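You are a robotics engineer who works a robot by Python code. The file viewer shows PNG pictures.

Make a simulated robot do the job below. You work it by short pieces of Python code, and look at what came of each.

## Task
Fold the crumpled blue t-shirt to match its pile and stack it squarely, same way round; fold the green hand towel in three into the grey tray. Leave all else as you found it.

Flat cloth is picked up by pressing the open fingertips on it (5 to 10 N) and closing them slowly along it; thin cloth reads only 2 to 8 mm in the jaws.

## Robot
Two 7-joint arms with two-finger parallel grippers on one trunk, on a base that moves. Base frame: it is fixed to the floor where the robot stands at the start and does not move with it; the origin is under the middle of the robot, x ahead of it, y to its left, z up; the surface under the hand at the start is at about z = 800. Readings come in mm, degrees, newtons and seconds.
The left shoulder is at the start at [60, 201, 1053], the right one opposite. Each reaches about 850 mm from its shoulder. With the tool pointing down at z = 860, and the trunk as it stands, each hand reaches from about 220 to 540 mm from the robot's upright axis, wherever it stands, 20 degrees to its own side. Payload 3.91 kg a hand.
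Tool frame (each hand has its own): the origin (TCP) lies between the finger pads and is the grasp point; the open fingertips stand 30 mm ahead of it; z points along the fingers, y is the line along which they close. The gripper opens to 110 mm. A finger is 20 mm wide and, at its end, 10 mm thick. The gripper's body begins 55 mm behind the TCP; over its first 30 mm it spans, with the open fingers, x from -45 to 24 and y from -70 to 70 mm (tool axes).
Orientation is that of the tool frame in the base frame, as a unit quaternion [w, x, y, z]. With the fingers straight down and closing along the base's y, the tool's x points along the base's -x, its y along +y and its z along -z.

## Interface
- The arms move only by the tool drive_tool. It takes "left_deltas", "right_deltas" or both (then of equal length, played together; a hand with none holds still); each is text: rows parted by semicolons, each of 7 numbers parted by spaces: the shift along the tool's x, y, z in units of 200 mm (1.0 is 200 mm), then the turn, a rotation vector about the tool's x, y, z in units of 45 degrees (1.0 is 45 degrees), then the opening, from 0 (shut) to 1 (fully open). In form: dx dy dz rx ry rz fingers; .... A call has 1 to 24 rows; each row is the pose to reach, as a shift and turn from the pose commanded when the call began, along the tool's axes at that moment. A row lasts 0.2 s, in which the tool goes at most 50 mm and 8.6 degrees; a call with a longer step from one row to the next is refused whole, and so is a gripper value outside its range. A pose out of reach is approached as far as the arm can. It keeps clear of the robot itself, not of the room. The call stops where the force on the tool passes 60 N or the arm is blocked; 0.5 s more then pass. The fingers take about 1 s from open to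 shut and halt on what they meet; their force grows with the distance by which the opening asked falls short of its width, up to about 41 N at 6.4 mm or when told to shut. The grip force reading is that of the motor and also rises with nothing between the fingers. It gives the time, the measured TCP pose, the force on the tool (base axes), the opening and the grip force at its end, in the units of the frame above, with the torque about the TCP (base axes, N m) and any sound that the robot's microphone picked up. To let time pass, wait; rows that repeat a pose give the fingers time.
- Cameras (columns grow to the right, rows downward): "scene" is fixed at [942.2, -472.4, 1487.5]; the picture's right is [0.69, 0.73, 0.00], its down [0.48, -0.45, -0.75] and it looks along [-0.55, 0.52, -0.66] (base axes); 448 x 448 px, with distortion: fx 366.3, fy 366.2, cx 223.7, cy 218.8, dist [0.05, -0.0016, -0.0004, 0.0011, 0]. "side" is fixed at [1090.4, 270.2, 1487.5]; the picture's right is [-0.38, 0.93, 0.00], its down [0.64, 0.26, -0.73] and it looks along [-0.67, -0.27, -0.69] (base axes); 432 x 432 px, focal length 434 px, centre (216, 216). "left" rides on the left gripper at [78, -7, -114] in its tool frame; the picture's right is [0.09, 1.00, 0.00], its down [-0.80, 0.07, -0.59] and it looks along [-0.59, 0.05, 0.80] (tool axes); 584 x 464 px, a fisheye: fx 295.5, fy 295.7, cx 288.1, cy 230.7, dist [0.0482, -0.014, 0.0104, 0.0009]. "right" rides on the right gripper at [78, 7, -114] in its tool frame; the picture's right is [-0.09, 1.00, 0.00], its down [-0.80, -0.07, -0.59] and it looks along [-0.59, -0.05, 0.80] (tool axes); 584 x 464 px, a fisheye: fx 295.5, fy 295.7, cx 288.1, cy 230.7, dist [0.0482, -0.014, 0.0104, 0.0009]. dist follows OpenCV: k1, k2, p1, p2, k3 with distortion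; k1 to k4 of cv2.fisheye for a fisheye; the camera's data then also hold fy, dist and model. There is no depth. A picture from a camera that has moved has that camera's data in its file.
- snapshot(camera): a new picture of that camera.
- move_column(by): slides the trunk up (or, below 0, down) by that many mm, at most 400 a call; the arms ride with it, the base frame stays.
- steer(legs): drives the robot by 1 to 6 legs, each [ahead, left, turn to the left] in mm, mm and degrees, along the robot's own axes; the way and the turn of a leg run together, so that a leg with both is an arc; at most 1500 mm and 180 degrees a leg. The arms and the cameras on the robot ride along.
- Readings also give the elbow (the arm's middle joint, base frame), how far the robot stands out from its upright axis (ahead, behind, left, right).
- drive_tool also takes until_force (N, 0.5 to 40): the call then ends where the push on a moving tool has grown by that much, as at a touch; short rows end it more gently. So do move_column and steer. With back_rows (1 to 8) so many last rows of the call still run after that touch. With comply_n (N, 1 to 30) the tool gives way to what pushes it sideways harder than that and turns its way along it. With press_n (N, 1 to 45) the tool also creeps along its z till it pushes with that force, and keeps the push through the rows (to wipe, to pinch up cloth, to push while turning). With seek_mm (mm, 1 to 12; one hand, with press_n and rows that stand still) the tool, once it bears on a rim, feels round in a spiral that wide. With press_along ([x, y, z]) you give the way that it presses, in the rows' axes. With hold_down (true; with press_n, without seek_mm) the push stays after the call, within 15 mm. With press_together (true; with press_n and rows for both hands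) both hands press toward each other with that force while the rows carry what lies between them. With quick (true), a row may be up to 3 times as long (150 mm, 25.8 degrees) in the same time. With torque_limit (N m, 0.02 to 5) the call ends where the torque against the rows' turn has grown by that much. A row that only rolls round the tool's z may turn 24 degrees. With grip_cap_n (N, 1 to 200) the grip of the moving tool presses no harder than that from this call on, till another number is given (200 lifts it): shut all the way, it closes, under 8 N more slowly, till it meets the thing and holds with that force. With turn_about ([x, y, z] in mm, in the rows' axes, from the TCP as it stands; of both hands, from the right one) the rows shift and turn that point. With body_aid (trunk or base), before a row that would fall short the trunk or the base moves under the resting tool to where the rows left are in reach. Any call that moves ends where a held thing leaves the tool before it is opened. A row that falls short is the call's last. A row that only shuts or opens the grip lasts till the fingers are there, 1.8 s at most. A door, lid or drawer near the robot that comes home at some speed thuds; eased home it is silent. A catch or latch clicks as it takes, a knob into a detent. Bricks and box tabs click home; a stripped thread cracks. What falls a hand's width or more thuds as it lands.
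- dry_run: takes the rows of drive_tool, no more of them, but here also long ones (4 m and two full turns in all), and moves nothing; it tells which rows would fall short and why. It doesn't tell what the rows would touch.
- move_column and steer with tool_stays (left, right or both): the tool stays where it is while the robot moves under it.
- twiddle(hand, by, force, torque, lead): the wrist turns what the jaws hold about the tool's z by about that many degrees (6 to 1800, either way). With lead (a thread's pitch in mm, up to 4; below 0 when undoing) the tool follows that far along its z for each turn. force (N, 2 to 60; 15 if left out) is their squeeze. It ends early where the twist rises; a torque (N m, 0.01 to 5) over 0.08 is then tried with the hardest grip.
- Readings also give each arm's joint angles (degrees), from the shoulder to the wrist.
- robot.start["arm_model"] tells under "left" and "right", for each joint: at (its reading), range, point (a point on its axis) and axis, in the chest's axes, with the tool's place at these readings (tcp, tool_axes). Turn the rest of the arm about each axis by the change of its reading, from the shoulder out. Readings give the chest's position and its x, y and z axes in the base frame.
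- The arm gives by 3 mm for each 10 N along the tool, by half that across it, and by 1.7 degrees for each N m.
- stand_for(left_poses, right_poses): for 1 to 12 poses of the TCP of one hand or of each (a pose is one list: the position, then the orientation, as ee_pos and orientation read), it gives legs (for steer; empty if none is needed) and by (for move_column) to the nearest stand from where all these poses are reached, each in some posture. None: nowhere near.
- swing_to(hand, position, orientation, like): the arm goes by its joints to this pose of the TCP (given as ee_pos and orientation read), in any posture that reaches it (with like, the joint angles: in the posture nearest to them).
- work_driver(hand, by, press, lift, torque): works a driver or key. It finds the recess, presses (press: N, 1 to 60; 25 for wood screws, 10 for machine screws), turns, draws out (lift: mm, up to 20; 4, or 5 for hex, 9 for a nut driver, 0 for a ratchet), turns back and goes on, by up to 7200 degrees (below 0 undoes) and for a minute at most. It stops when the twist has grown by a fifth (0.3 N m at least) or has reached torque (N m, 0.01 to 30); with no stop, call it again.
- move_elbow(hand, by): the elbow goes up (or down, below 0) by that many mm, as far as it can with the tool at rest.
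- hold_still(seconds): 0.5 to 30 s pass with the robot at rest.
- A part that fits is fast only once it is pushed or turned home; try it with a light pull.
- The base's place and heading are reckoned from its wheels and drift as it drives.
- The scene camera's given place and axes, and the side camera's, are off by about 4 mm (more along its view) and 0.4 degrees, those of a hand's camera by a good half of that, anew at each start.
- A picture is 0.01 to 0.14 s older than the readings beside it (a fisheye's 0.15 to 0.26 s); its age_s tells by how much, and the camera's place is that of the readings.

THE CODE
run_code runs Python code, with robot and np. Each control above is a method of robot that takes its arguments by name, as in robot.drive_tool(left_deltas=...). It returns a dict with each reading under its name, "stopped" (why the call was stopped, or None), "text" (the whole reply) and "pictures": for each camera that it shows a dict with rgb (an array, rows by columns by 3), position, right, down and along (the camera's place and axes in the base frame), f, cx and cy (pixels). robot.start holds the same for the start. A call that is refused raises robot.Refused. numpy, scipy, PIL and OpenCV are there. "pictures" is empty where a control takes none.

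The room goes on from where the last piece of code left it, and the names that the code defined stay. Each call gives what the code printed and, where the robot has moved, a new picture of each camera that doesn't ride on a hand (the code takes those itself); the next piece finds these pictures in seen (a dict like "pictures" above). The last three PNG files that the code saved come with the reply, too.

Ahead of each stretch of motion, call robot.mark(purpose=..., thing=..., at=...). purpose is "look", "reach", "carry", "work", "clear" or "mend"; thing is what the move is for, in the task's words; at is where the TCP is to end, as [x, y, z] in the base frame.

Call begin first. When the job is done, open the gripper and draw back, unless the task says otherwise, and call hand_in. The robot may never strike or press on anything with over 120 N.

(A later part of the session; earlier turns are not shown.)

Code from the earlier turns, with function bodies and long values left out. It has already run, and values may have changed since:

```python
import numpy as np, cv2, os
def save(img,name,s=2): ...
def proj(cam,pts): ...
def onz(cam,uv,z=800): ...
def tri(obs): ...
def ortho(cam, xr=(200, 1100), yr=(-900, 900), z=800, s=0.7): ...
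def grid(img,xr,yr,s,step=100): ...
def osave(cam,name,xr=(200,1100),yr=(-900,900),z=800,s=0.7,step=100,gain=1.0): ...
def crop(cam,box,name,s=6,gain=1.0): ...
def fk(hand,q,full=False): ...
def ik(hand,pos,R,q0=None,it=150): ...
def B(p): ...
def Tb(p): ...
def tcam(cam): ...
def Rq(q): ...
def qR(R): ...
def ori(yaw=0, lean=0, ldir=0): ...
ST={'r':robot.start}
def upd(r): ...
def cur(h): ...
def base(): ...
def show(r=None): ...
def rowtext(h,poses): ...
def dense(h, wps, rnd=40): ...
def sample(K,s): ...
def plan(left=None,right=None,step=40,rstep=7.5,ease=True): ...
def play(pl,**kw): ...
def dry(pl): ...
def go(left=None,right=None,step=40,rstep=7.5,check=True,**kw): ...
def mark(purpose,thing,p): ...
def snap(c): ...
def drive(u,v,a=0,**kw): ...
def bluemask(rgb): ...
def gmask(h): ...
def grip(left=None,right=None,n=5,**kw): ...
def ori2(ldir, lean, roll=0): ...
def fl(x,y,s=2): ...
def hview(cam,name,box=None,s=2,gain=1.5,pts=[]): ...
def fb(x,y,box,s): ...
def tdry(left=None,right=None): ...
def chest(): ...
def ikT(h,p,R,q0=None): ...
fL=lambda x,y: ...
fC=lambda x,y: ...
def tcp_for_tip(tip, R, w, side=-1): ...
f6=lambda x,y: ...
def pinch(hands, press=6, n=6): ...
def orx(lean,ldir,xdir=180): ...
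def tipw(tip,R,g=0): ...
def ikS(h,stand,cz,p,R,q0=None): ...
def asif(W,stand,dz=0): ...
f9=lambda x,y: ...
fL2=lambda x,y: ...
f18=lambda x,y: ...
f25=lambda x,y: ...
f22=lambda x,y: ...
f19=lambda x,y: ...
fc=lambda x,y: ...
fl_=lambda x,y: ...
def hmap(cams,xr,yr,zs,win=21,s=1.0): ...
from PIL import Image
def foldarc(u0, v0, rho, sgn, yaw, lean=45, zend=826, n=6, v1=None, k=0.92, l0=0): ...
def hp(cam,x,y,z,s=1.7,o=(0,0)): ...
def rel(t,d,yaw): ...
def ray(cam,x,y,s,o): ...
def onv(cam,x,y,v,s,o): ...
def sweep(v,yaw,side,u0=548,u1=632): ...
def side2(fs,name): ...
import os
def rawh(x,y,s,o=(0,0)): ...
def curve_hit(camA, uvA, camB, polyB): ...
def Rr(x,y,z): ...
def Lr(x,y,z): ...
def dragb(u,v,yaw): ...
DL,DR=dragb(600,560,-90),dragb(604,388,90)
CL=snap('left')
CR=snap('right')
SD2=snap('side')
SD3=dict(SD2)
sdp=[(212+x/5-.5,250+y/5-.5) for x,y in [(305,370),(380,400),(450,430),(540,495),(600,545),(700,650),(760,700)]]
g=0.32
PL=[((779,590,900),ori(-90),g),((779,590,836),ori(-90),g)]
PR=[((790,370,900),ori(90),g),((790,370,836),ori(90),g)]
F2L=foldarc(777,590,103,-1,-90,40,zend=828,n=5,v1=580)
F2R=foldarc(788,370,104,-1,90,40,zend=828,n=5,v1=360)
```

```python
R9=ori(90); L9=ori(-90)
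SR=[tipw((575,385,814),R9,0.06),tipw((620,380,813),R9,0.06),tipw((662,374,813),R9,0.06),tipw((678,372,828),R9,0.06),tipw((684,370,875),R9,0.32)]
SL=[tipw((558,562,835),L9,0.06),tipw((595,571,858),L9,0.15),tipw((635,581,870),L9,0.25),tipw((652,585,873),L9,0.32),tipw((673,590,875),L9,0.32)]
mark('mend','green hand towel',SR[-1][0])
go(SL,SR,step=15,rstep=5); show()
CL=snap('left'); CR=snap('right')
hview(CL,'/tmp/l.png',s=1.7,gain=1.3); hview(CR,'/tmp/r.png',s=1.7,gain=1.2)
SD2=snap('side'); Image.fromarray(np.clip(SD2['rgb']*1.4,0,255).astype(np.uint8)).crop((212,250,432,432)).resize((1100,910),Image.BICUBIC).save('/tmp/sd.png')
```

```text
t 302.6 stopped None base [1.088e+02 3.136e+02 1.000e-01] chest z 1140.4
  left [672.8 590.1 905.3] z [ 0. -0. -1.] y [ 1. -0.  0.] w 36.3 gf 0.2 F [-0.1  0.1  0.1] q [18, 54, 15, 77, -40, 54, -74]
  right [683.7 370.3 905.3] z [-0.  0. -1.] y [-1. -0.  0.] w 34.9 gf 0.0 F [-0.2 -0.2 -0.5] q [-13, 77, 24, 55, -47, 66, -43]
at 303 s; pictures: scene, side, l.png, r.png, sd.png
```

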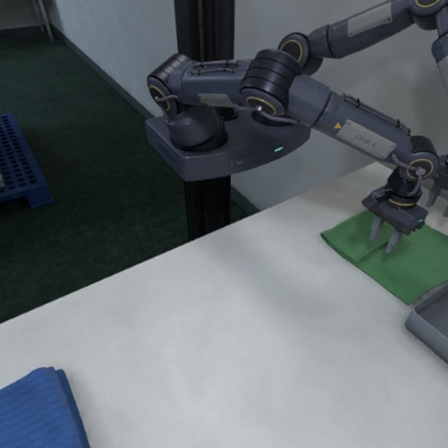

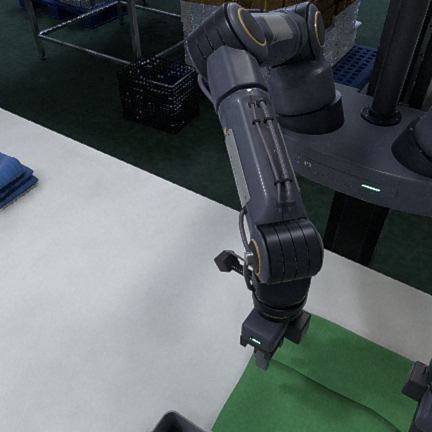

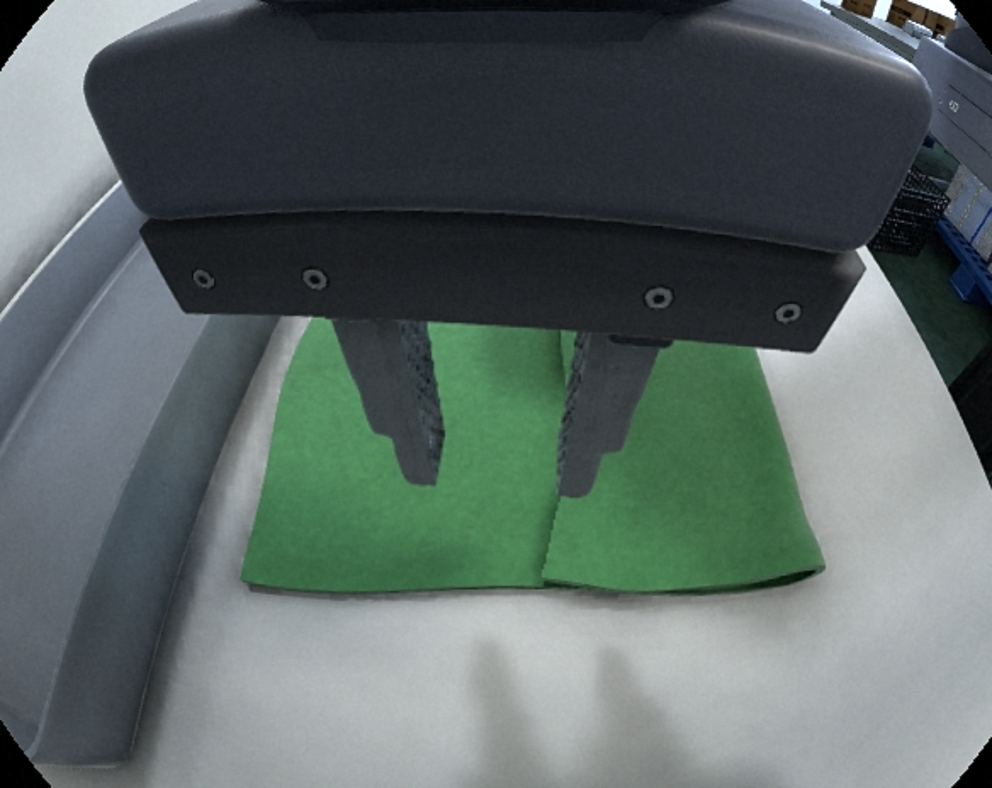

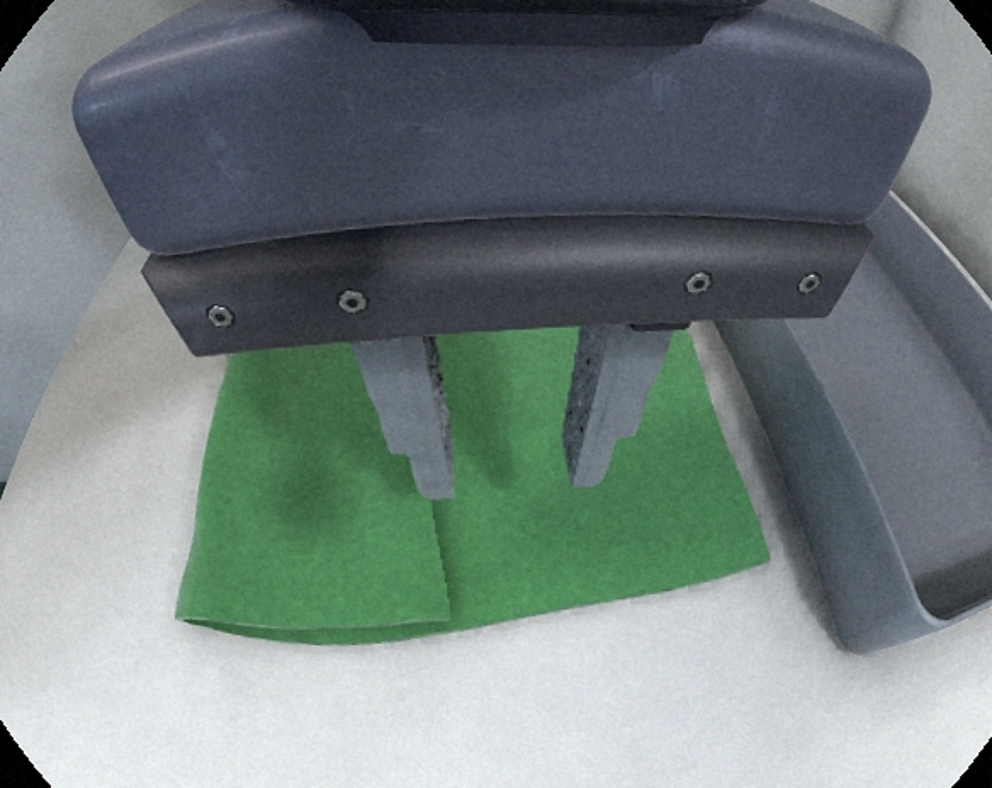

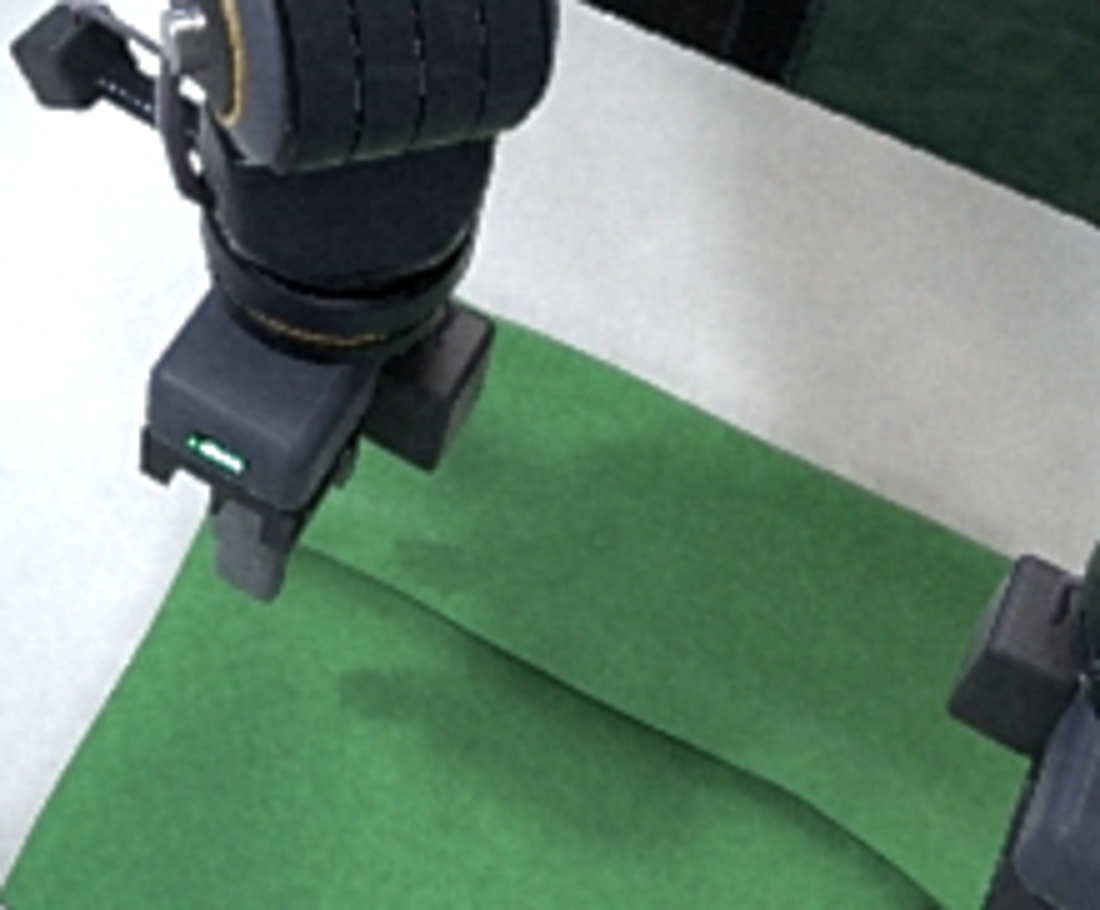

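```python
print('R fold',hp(CR,176,617,807),'flap end',hp(CR,450,620,807),'far',hp(CR,770,559,803),'tray foot',hp(CR,790,520,801),hp(CR,835,635,801))
print('L fold',hp(CL,825,568,807),'flap end',hp(CL,543,578,807),'far',hp(CL,243,580,803),'tray foot',hp(CL,190,520,801),hp(CL,132,755,801))
CL1,CR1=CL,CR
mark('reach','green hand towel',(779,590,905))
drive(215,313.6,0.1); show()
CL=snap('left'); CR=snap('right')
hview(CL,'/tmp/l.png',s=1.7,gain=1.3); hview(CR,'/tmp/r.png',s=1.7,gain=1.2)
osave(CL,'/tmp/a.png',xr=(480,900),yr=(460,760),z=803,s=1.8,step=50,gain=1.3); osave(CR,'/tmp/b.png',xr=(480,900),yr=(230,530),z=803,s=1.8,step=50,gain=1.2)
side2(['/tmp/a.png','/tmp/b.png'],'/tmp/o.png'); os.remove('/tmp/a.png'); os.remove('/tmp/b.png')
```

```text
R fold [530.1 335.8 807. ] flap end [659. 336. 807.] far [809.2 345.4 803. ] tray foot [829.  363.7 801. ] [834.  301.9 801. ]
L fold [518.2 600.4 807. ] flap end [654.6 606.9 807. ] far [790.9 625.5 803. ] tray foot [833.6 600.8 801. ] [827.  720.2 801. ]
t 304.2 stopped None base [ 2.131e+02  3.127e+02 -1.000e-01] chest z 1140.4
  left [782.6 589.9 904.7] z [ 0. -0. -1.] y [ 1. -0.  0.] w 36.3 gf 0.1 F [0.1 0.2 0. ] q [18, 55, 15, 76, -40, 54, -74]
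  right [792.4 369.7 904.5] z [-0.  0. -1.] y [-1. -0.  0.] w 34.9 gf 0.0 F [-0.2 -0.1 -0.6] q [-13, 77, 24, 55, -47, 66, -43]
at 304 s; pictures: scene, side, l.png, r.png, o.png
```

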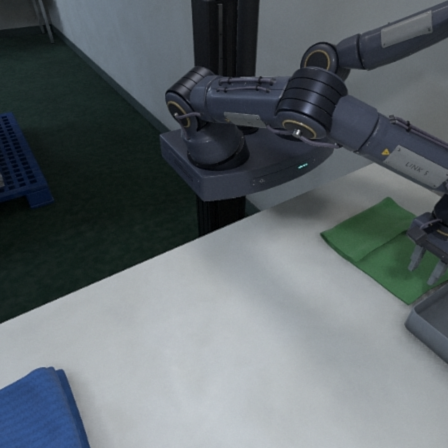

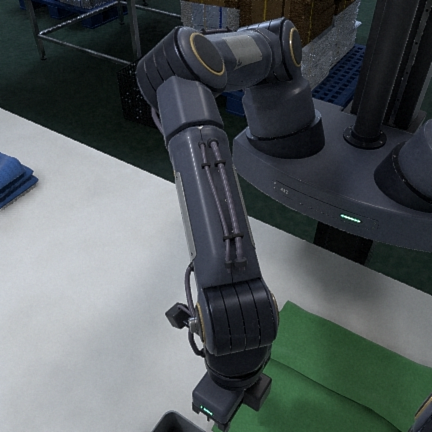

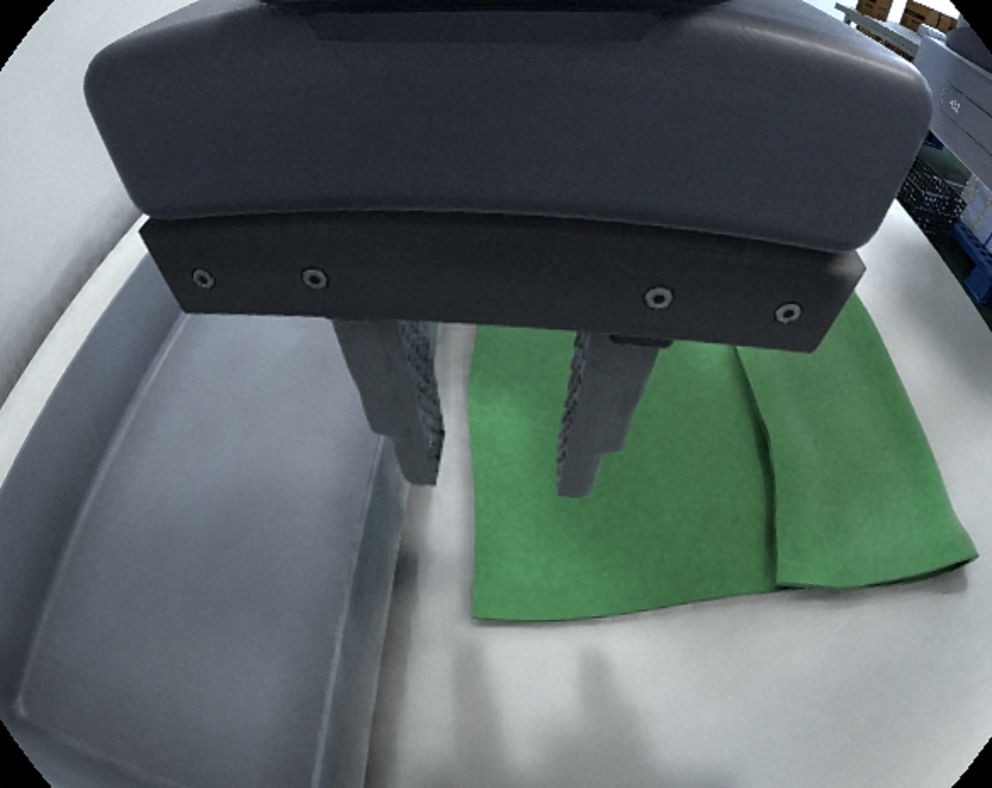

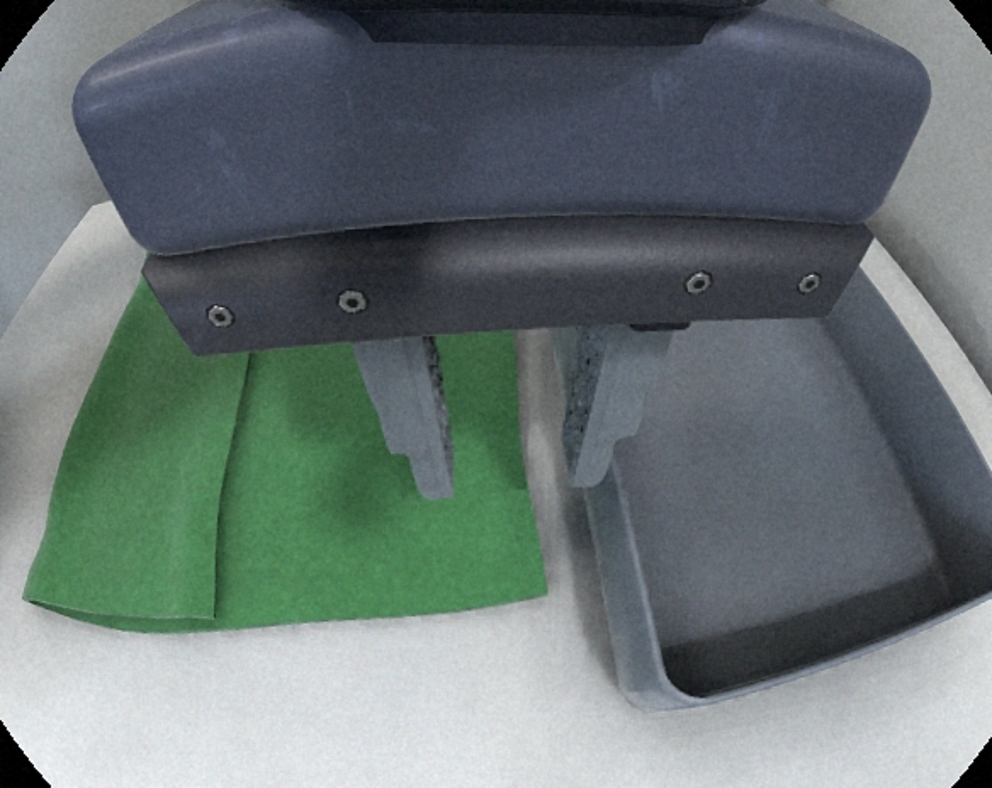

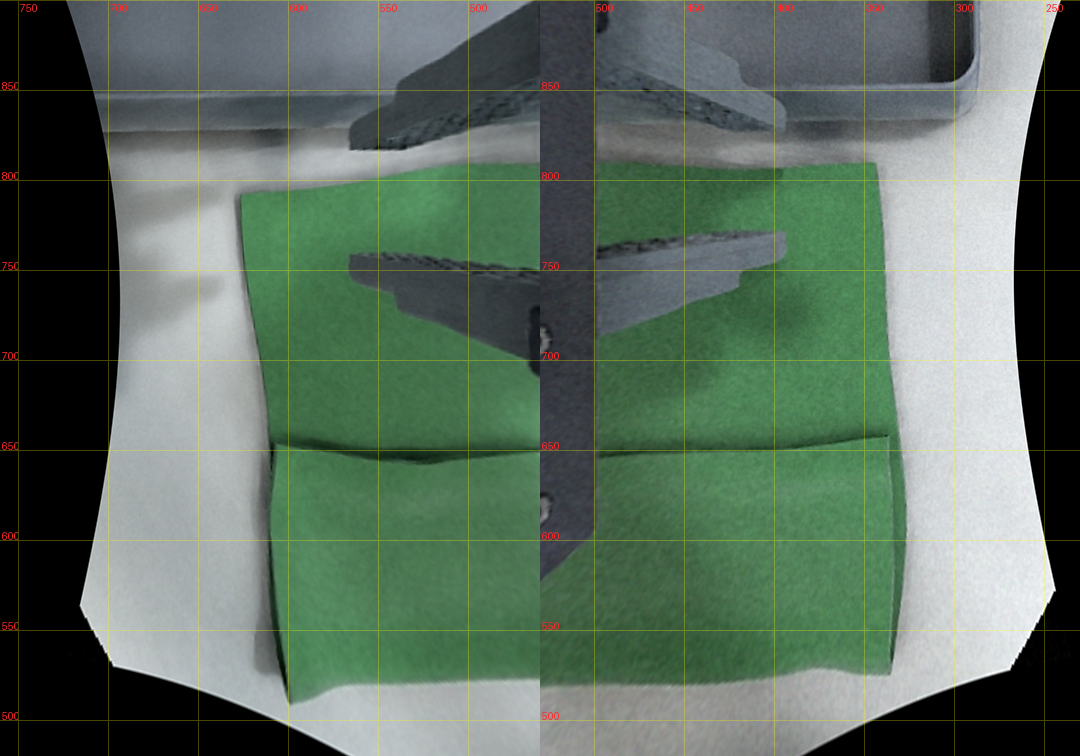

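```python
mark('reach','green hand towel',(774,596,836))
go([((775,595,870),ori(-90),0.32),((774,596,836.5),ori(-90),0.32)],[((788,373,870),ori(90),0.32),((787.5,374,836.5),ori(90),0.32)],step=25); show()
CL=snap('left'); CR=snap('right')
hview(CL,'/tmp/l.png',box=(140,170,440,400),s=3,gain=1.4); hview(CR,'/tmp/r.png',box=(160,170,460,400),s=3,gain=1.3)
```

```text
t 305.7 stopped None base [ 2.131e+02  3.127e+02 -1.000e-01] chest z 1140.4
  left [774.  596.1 837.1] z [ 0.  0. -1.] y [ 1. -0.  0.] w 36.3 gf 0.0 F [ 0.1 -0.1  0.1] q [19, 62, 12, 76, -43, 46, -73]
  right [787.1 373.9 837.1] z [-0.  0. -1.] y [-1. -0.  0.] w 34.9 gf 0.0 F [ 0.1 -0.5 -0.7] q [-13, 84, 22, 53, -48, 60, -42]
at 306 s; pictures: scene, side, l.png, r.png
```

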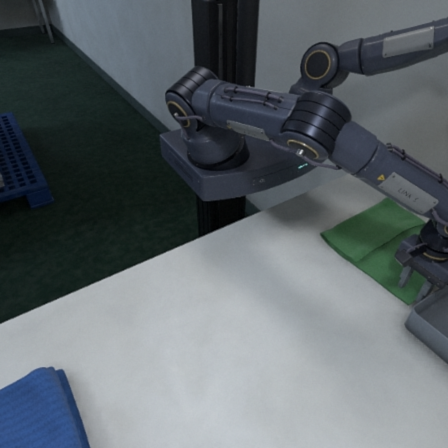

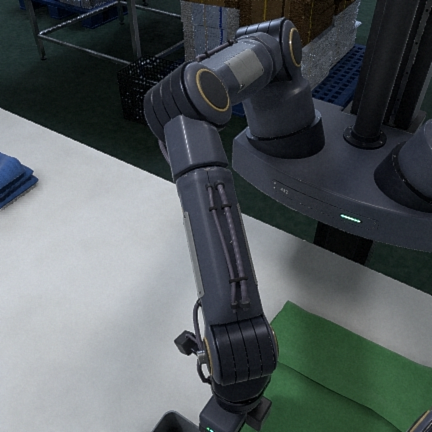

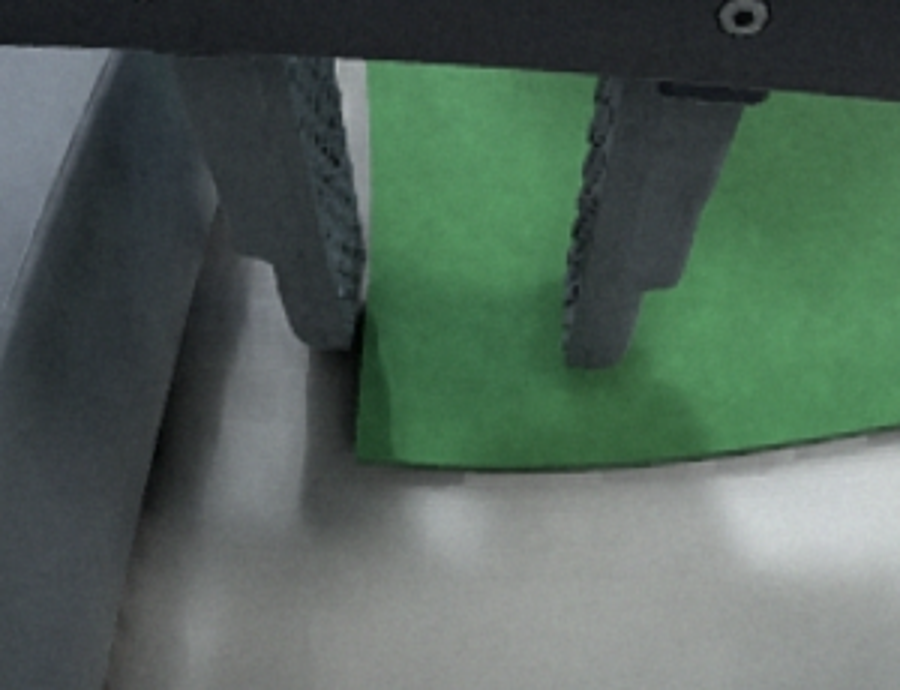

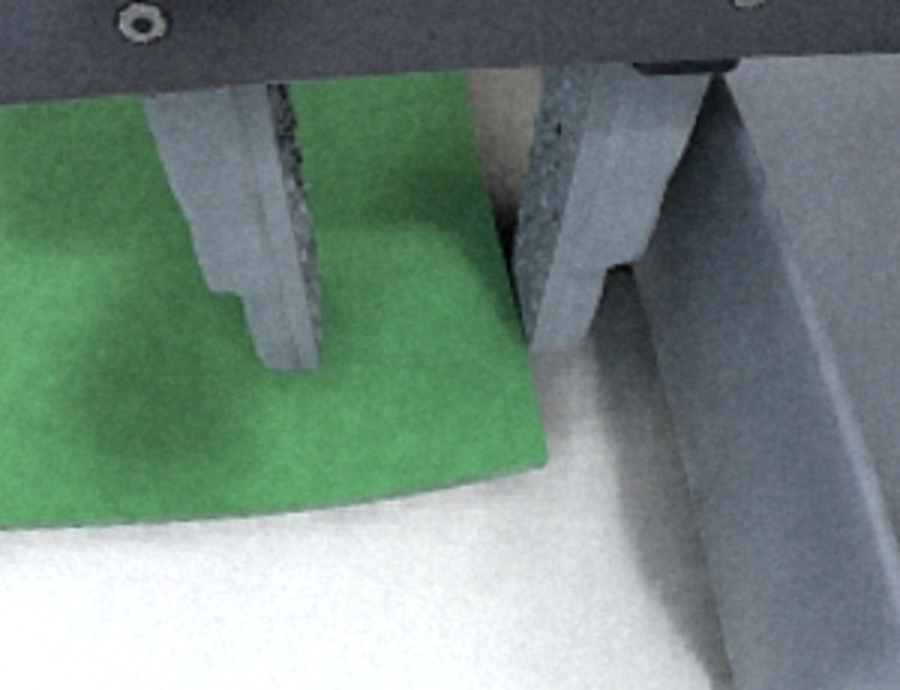

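```python
mark('work','green hand towel',(769,596,833))
go([((769,596,835.5),ori(-90),0.32)],[((782.5,374,835.5),ori(90),0.32)])
pinch(['left','right'],press=6,n=5); show()
CL=snap('left'); CR=snap('right')
hview(CL,'/tmp/l.png',s=1.7,gain=1.4); hview(CR,'/tmp/r.png',s=1.7,gain=1.3)
SC4=snap('scene'); osave(SC4,'/tmp/o.png',xr=(450,850),yr=(280,680),z=805,s=1.6,step=50,gain=1.3)
```

```text
pressed left [768.8 595.3 833.2] [-0.2, 0.1, 5.1]
pressed right [782.6 374.2 833.4] [-0.2, 0.6, 6.2]
t 315.3 stopped None base [ 2.131e+02  3.127e+02 -1.000e-01] chest z 1140.4
  left [769.3 594.6 833.7] z [ 0.  0. -1.] y [1. 0. 0.] w 7.3 gf 12.5 F [-0.1 -0.5  5.2] q [19, 62, 11, 77, -43, 45, -72]
  right [782.8 374.4 833.6] z [ 0.  0. -1.] y [-1.  0. -0.] w 3.1 gf 41.1 F [0.  0.5 6.3] q [-13, 84, 21, 54, -48, 59, -41]
at 315 s; pictures: scene, side, l.png, r.png, o.png
```

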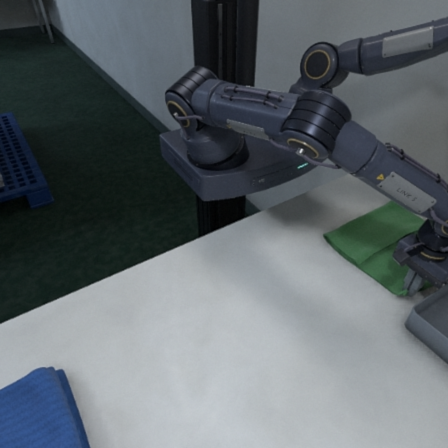

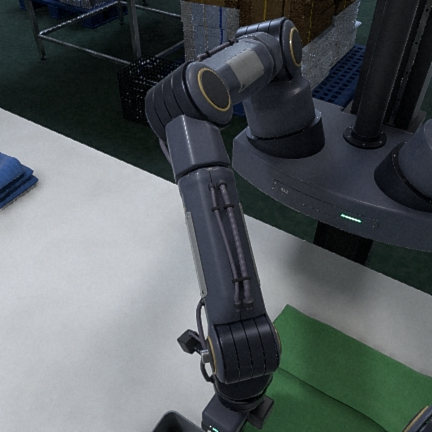

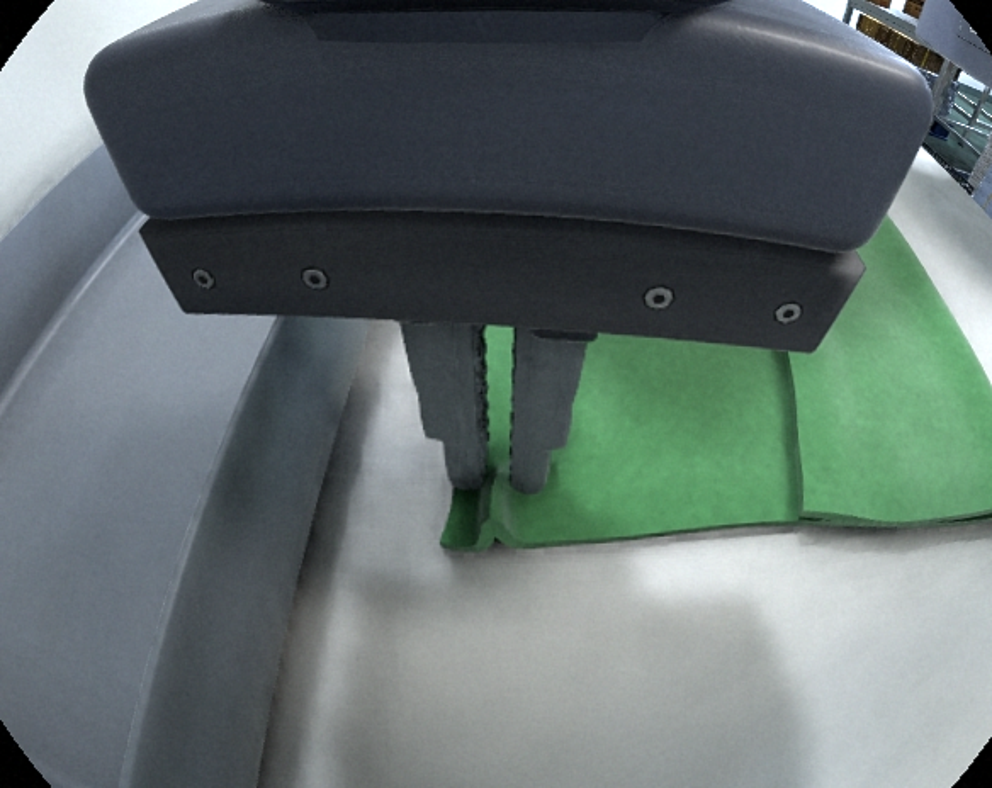

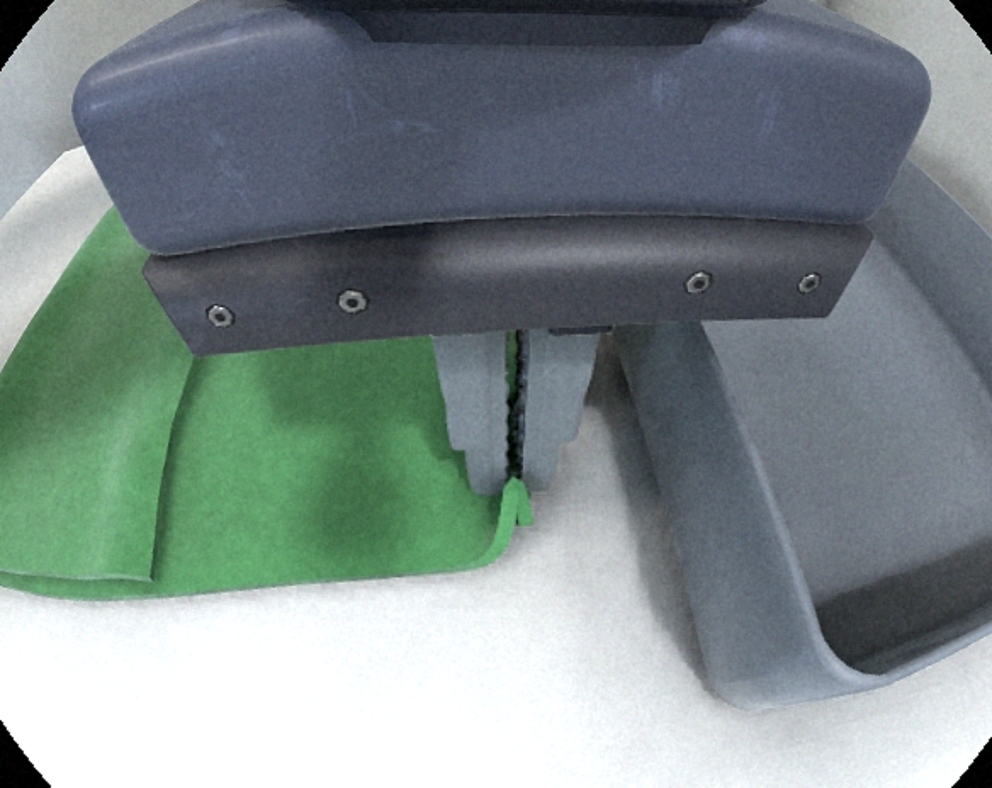

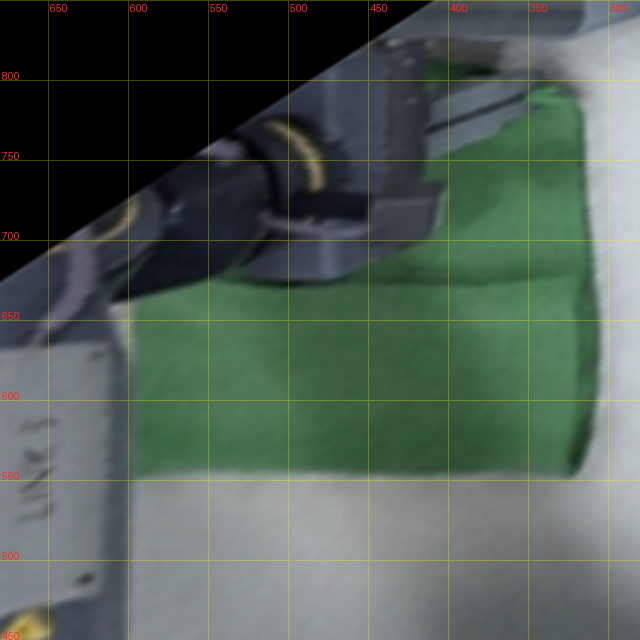

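```python
dl=hp(CL,802,517,807); dr=hp(CR,153,578,807); print(dl,dr)
dL=dl[0]-654.6; dR=dr[0]-659
pl_,pr_=cur('left')[0],cur('right')[0]
seL=795+dL-(pl_[0]-2); seR=808+dR-(pr_[0]-2); aL=522+dL; aR=528+dR
eL=aL+2+seL+2+5; eR=aR+2+seR+2+5; print(seL,seR,aL,aR,eL,eR)
def arc2(p,uend,yaw,dv):
    zend=827; u0=p[0]-1
    rho=(u0-uend)/2
    for _ in range(5): rho=(u0-uend)/(1+np.cos(np.arcsin((zend-803)/(0.9*rho))))
    return [(p+[0,0,1],ori(yaw),0)]+foldarc(u0,p[1],rho,-1,yaw,40,zend=zend,n=8,v1=p[1]+dv,k=0.9)
FL=arc2(pl_,eL,-90,-11.5); FR=arc2(pr_,eR,90,-13)
print([x[0].round() for x in FR])
mark('work','green hand towel',FL[-1][0])
go(FL,FR,step=24,rstep=5); show()
CL=snap('left'); CR=snap('right')
hview(CL,'/tmp/l.png',s=1.7,gain=1.3); hview(CR,'/tmp/r.png',s=1.7,gain=1.3)
SD2=snap('side'); Image.fromarray(np.clip(SD2['rgb']*1.4,0,255).astype(np.uint8)).crop((212,250,432,432)).resize((1100,910),Image.BICUBIC).save('/tmp/sd.png')
```

```text
[669.8 610.2 807. ] [667.  338.1 807. ]
42.91577838545993 35.21203612369948 537.1999999999999 536.0 589.1157783854599 580.2120361236995
[array([783., 374., 835.]), array([775., 373., 865.]), array([754., 371., 894.]), array([722., 370., 914.]), array([684., 368., 923.]), array([645., 366., 921.]), array([608., 365., 906.]), array([579., 363., 882.]), array([561., 361., 850.])]
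t 319.4 stopped None base [ 2.131e+02  3.127e+02 -1.000e-01] chest z 1140.9
  left [570.  584.1 848.1] z [ 0.64 -0.   -0.77] y [ 0.77 -0.    0.64] w 7.0 gf 10.9 F [ 0.1 -1.7  0.3] q [-15, 75, -48, 140, -22, -73, -67]
  right [561.5 360.3 846.5] z [ 0.64  0.   -0.77] y [-0.77 -0.01 -0.64] w 2.9 gf 41.6 F [ 0.5  1.7 -0.3] q [-52, 75, -1, 121, -121, 49, 81]
at 319 s; pictures: scene, side, l.png, r.png, sd.png
```

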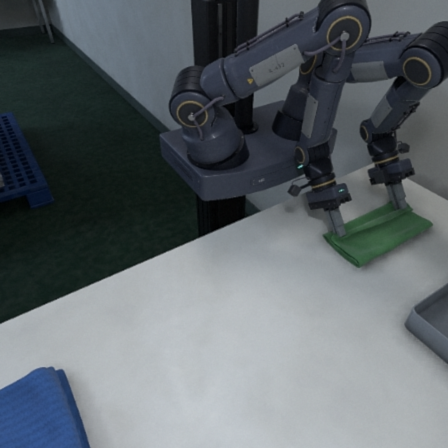

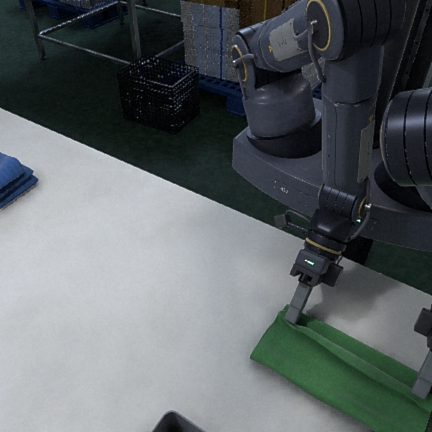

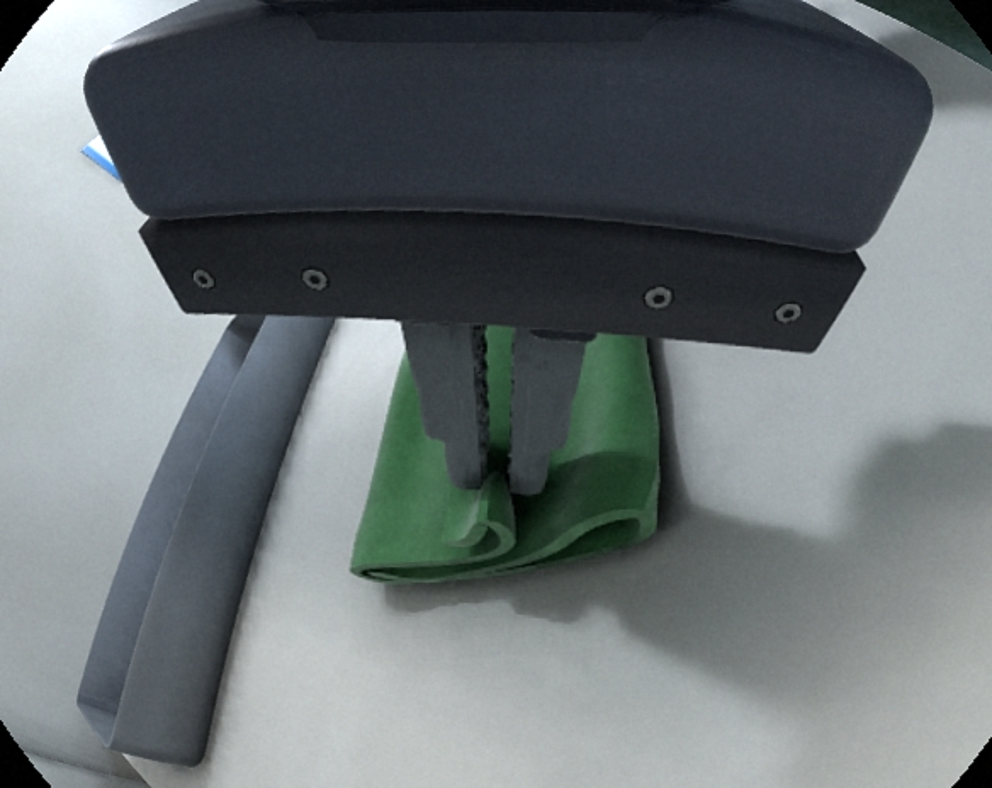

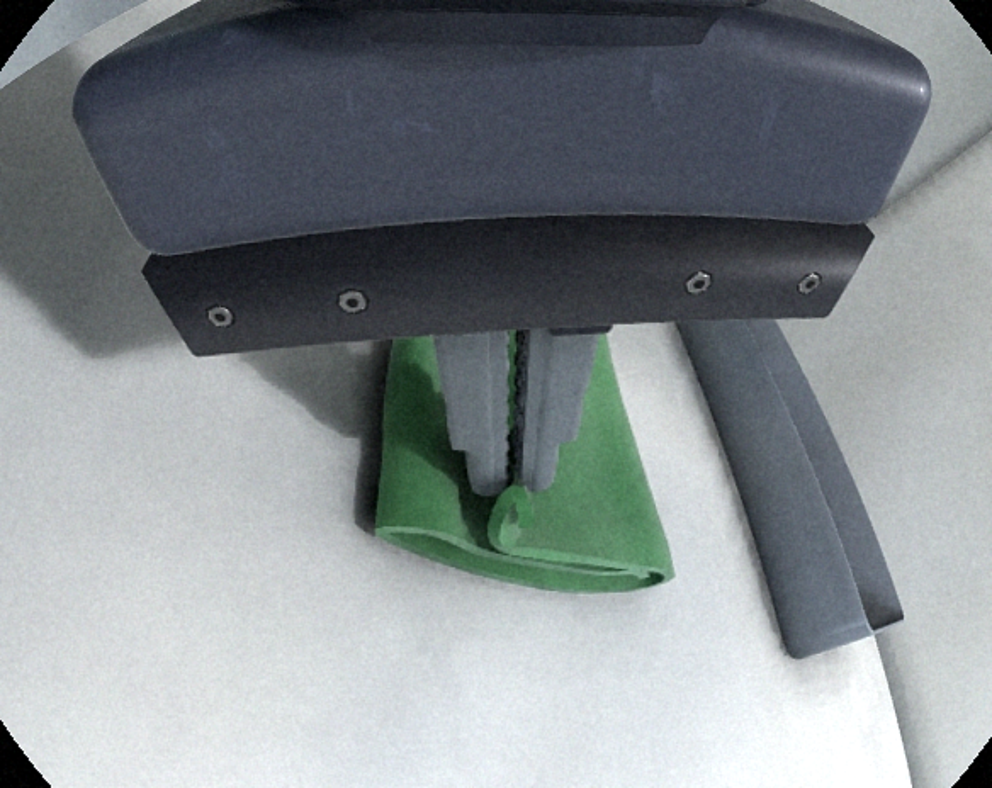

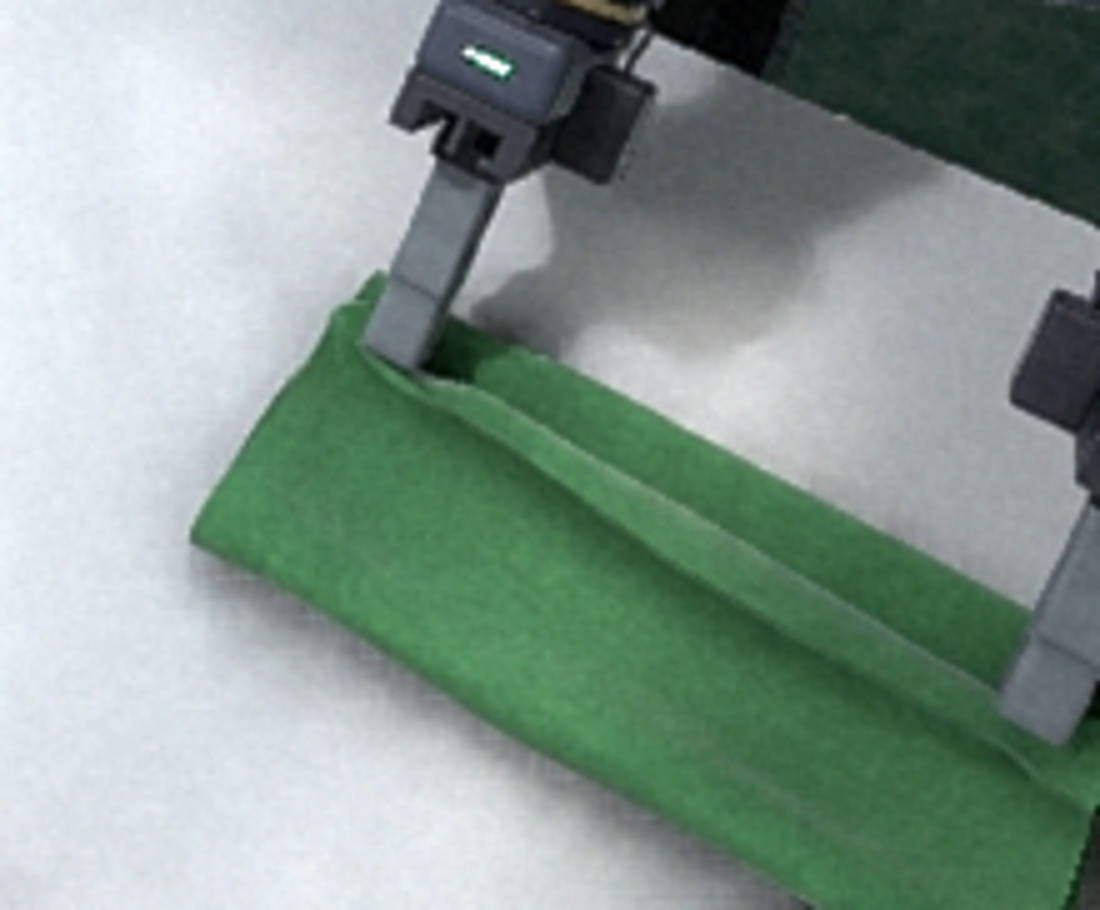

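```python
hview(CL,'/tmp/l.png',box=(190,260,410,370),s=5,gain=1.6); hview(CR,'/tmp/r.png',box=(200,260,420,370),s=5,gain=1.4)
for nm,(x,y) in dict(f2=(352,570),f1=(657,520),hem=(514,540),f1b=(660,450)).items(): print('L',nm,[hp(CL,x,y,z).tolist() for z in (803,810,818)])
for nm,(x,y) in dict(f2=(674,573),f1=(376,531),hem=(490,535),f1b=(383,420)).items(): print('R',nm,[hp(CR,x,y,z).tolist() for z in (803,810,818)])
SC5=snap('scene'); osave(SC5,'/tmp/a.png',xr=(480,760),yr=(280,660),z=808,s=1.6,step=50,gain=1.4); osave(SD2,'/tmp/b.png',xr=(480,760),yr=(280,660),z=808,s=1.6,step=50,gain=1.4)
side2(['/tmp/a.png','/tmp/b.png'],'/tmp/o.png'); os.remove('/tmp/a.png'); os.remove('/tmp/b.png')
print(Tb(ST['r']['left_elbow']),Tb(ST['r']['right_elbow']))
```

```text
L f2 [[698.3, 601.8, 803.0], [687.0, 605.1, 810.0], [674.1, 608.9, 818.0]]
L f1 [[546.3, 605.0, 803.0], [543.4, 608.2, 810.0], [540.0, 611.8, 818.0]]
L hem [[599.8, 601.0, 803.0], [593.9, 604.4, 810.0], [587.2, 608.2, 818.0]]
L f1b [[543.5, 582.3, 803.0], [540.7, 586.7, 810.0], [537.5, 591.7, 818.0]]
R f2 [[709.5, 343.8, 803.0], [697.0, 340.4, 810.0], [682.7, 336.6, 818.0]]
R f1 [[546.6, 338.2, 803.0], [543.1, 335.2, 810.0], [539.1, 331.7, 818.0]]
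R hem [[590.6, 345.7, 803.0], [584.7, 342.2, 810.0], [577.9, 338.2, 818.0]]
R f1b [[547.1, 378.0, 803.0], [543.6, 372.8, 810.0], [539.5, 366.8, 818.0]]
[ 589.43680711  467.56844464 1254.        ] [ 476.11623504  324.03291613 1311.        ]
at 319 s; pictures: l.png, r.png, o.png
```

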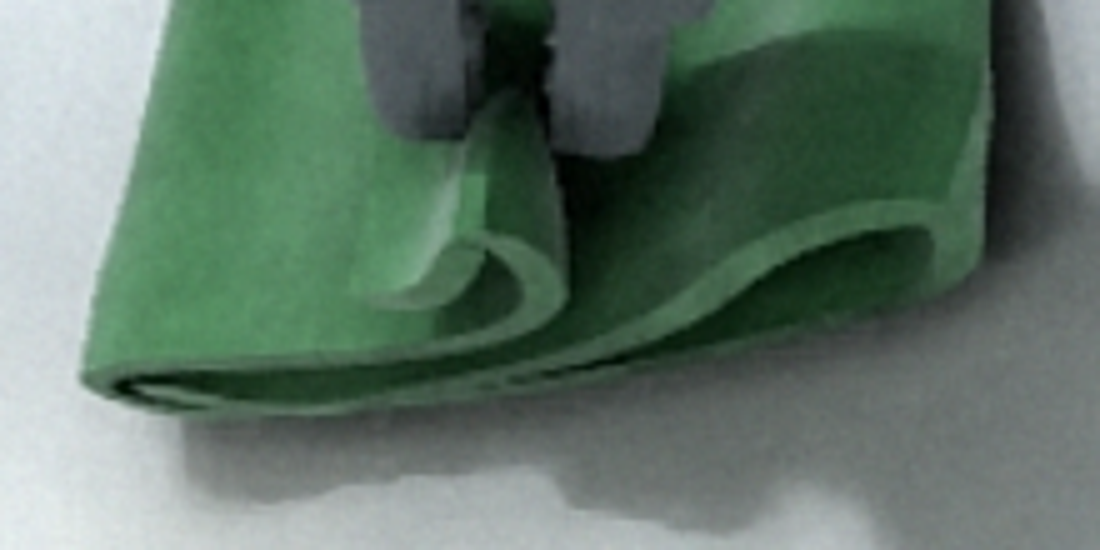

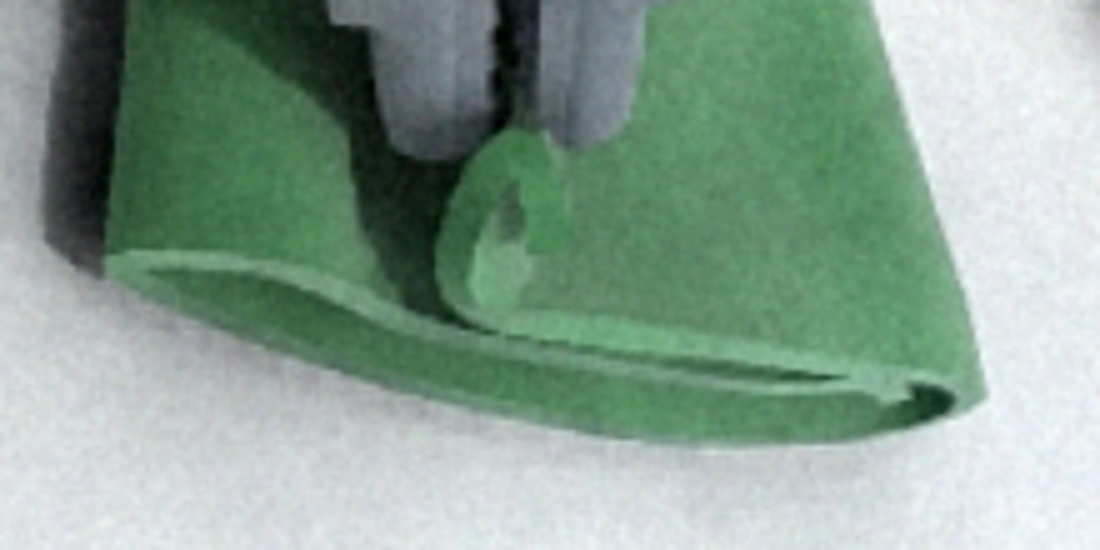

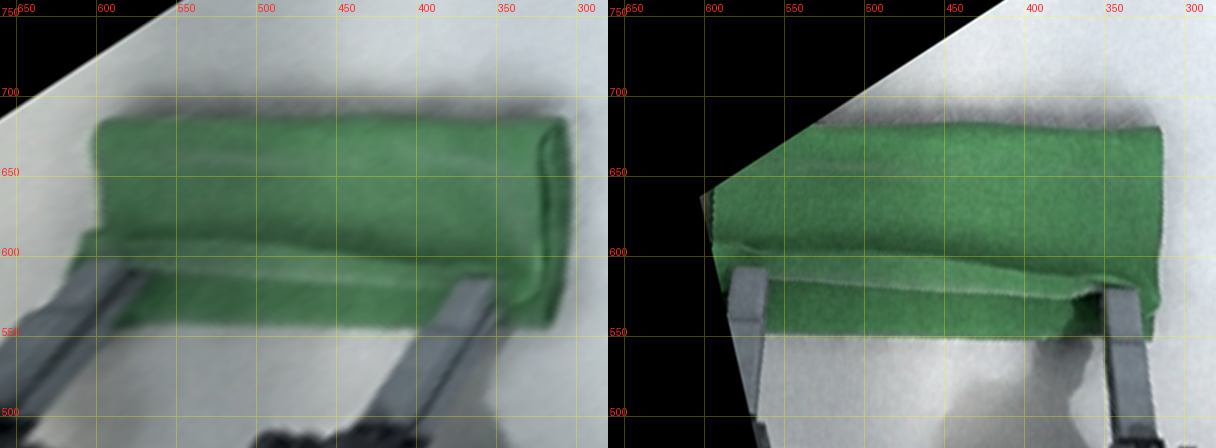

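```python
tl=cur('left')[0]+30*cur('left')[1][:,2]; tr=cur('right')[0]+30*cur('right')[1][:,2]; print(tl,tr)
def rel2(t,d,yaw):
    return [tipw(t+[-d,0,1],ori(yaw,39,0),0),tipw(t+[-d-3,0,4],ori(yaw,33,0),0.14),tipw(t+[-d-10,0,8],ori(yaw,22,0),0.36)]
RL,RR=rel2(tl,4,-90),rel2(tr,1,90)
mark('clear','green hand towel',RL[-1][0])
go(RL,RR,step=12,rstep=4); show()
CL=snap('left'); CR=snap('right')
hview(CL,'/tmp/l.png',box=(150,220,430,390),s=3.8,gain=1.6); hview(CR,'/tmp/r.png',box=(170,220,450,390),s=3.8,gain=1.4)
SD2=snap('side'); Image.fromarray(np.clip(SD2['rgb']*1.4,0,255).astype(np.uint8)).crop((212,250,432,432)).resize((1100,910),Image.BICUBIC).save('/tmp/sd.png')
```

```text
[589.09786034 584.03725659 824.99211301] [580.69724293 360.32583833 823.4758567 ]
t 321.7 stopped None base [ 2.131e+02  3.127e+02 -1.000e-01] chest z 1139.7
  left [562.8 583.4 859.7] z [ 0.38  0.   -0.92] y [0.92 0.   0.38] w 40.0 gf 0.0 F [-0.1 -0.1  0.3] q [-22, 61, -52, 138, -40, -41, -55]
  right [558.  359.8 859.9] z [ 0.38 -0.   -0.93] y [-0.93  0.   -0.38] w 39.8 gf 0.0 F [ 0.2 -0.8 -0.4] q [-47, 65, -3, 118, -101, 27, 54]
at 322 s; pictures: scene, side, l.png, r.png, sd.png
```

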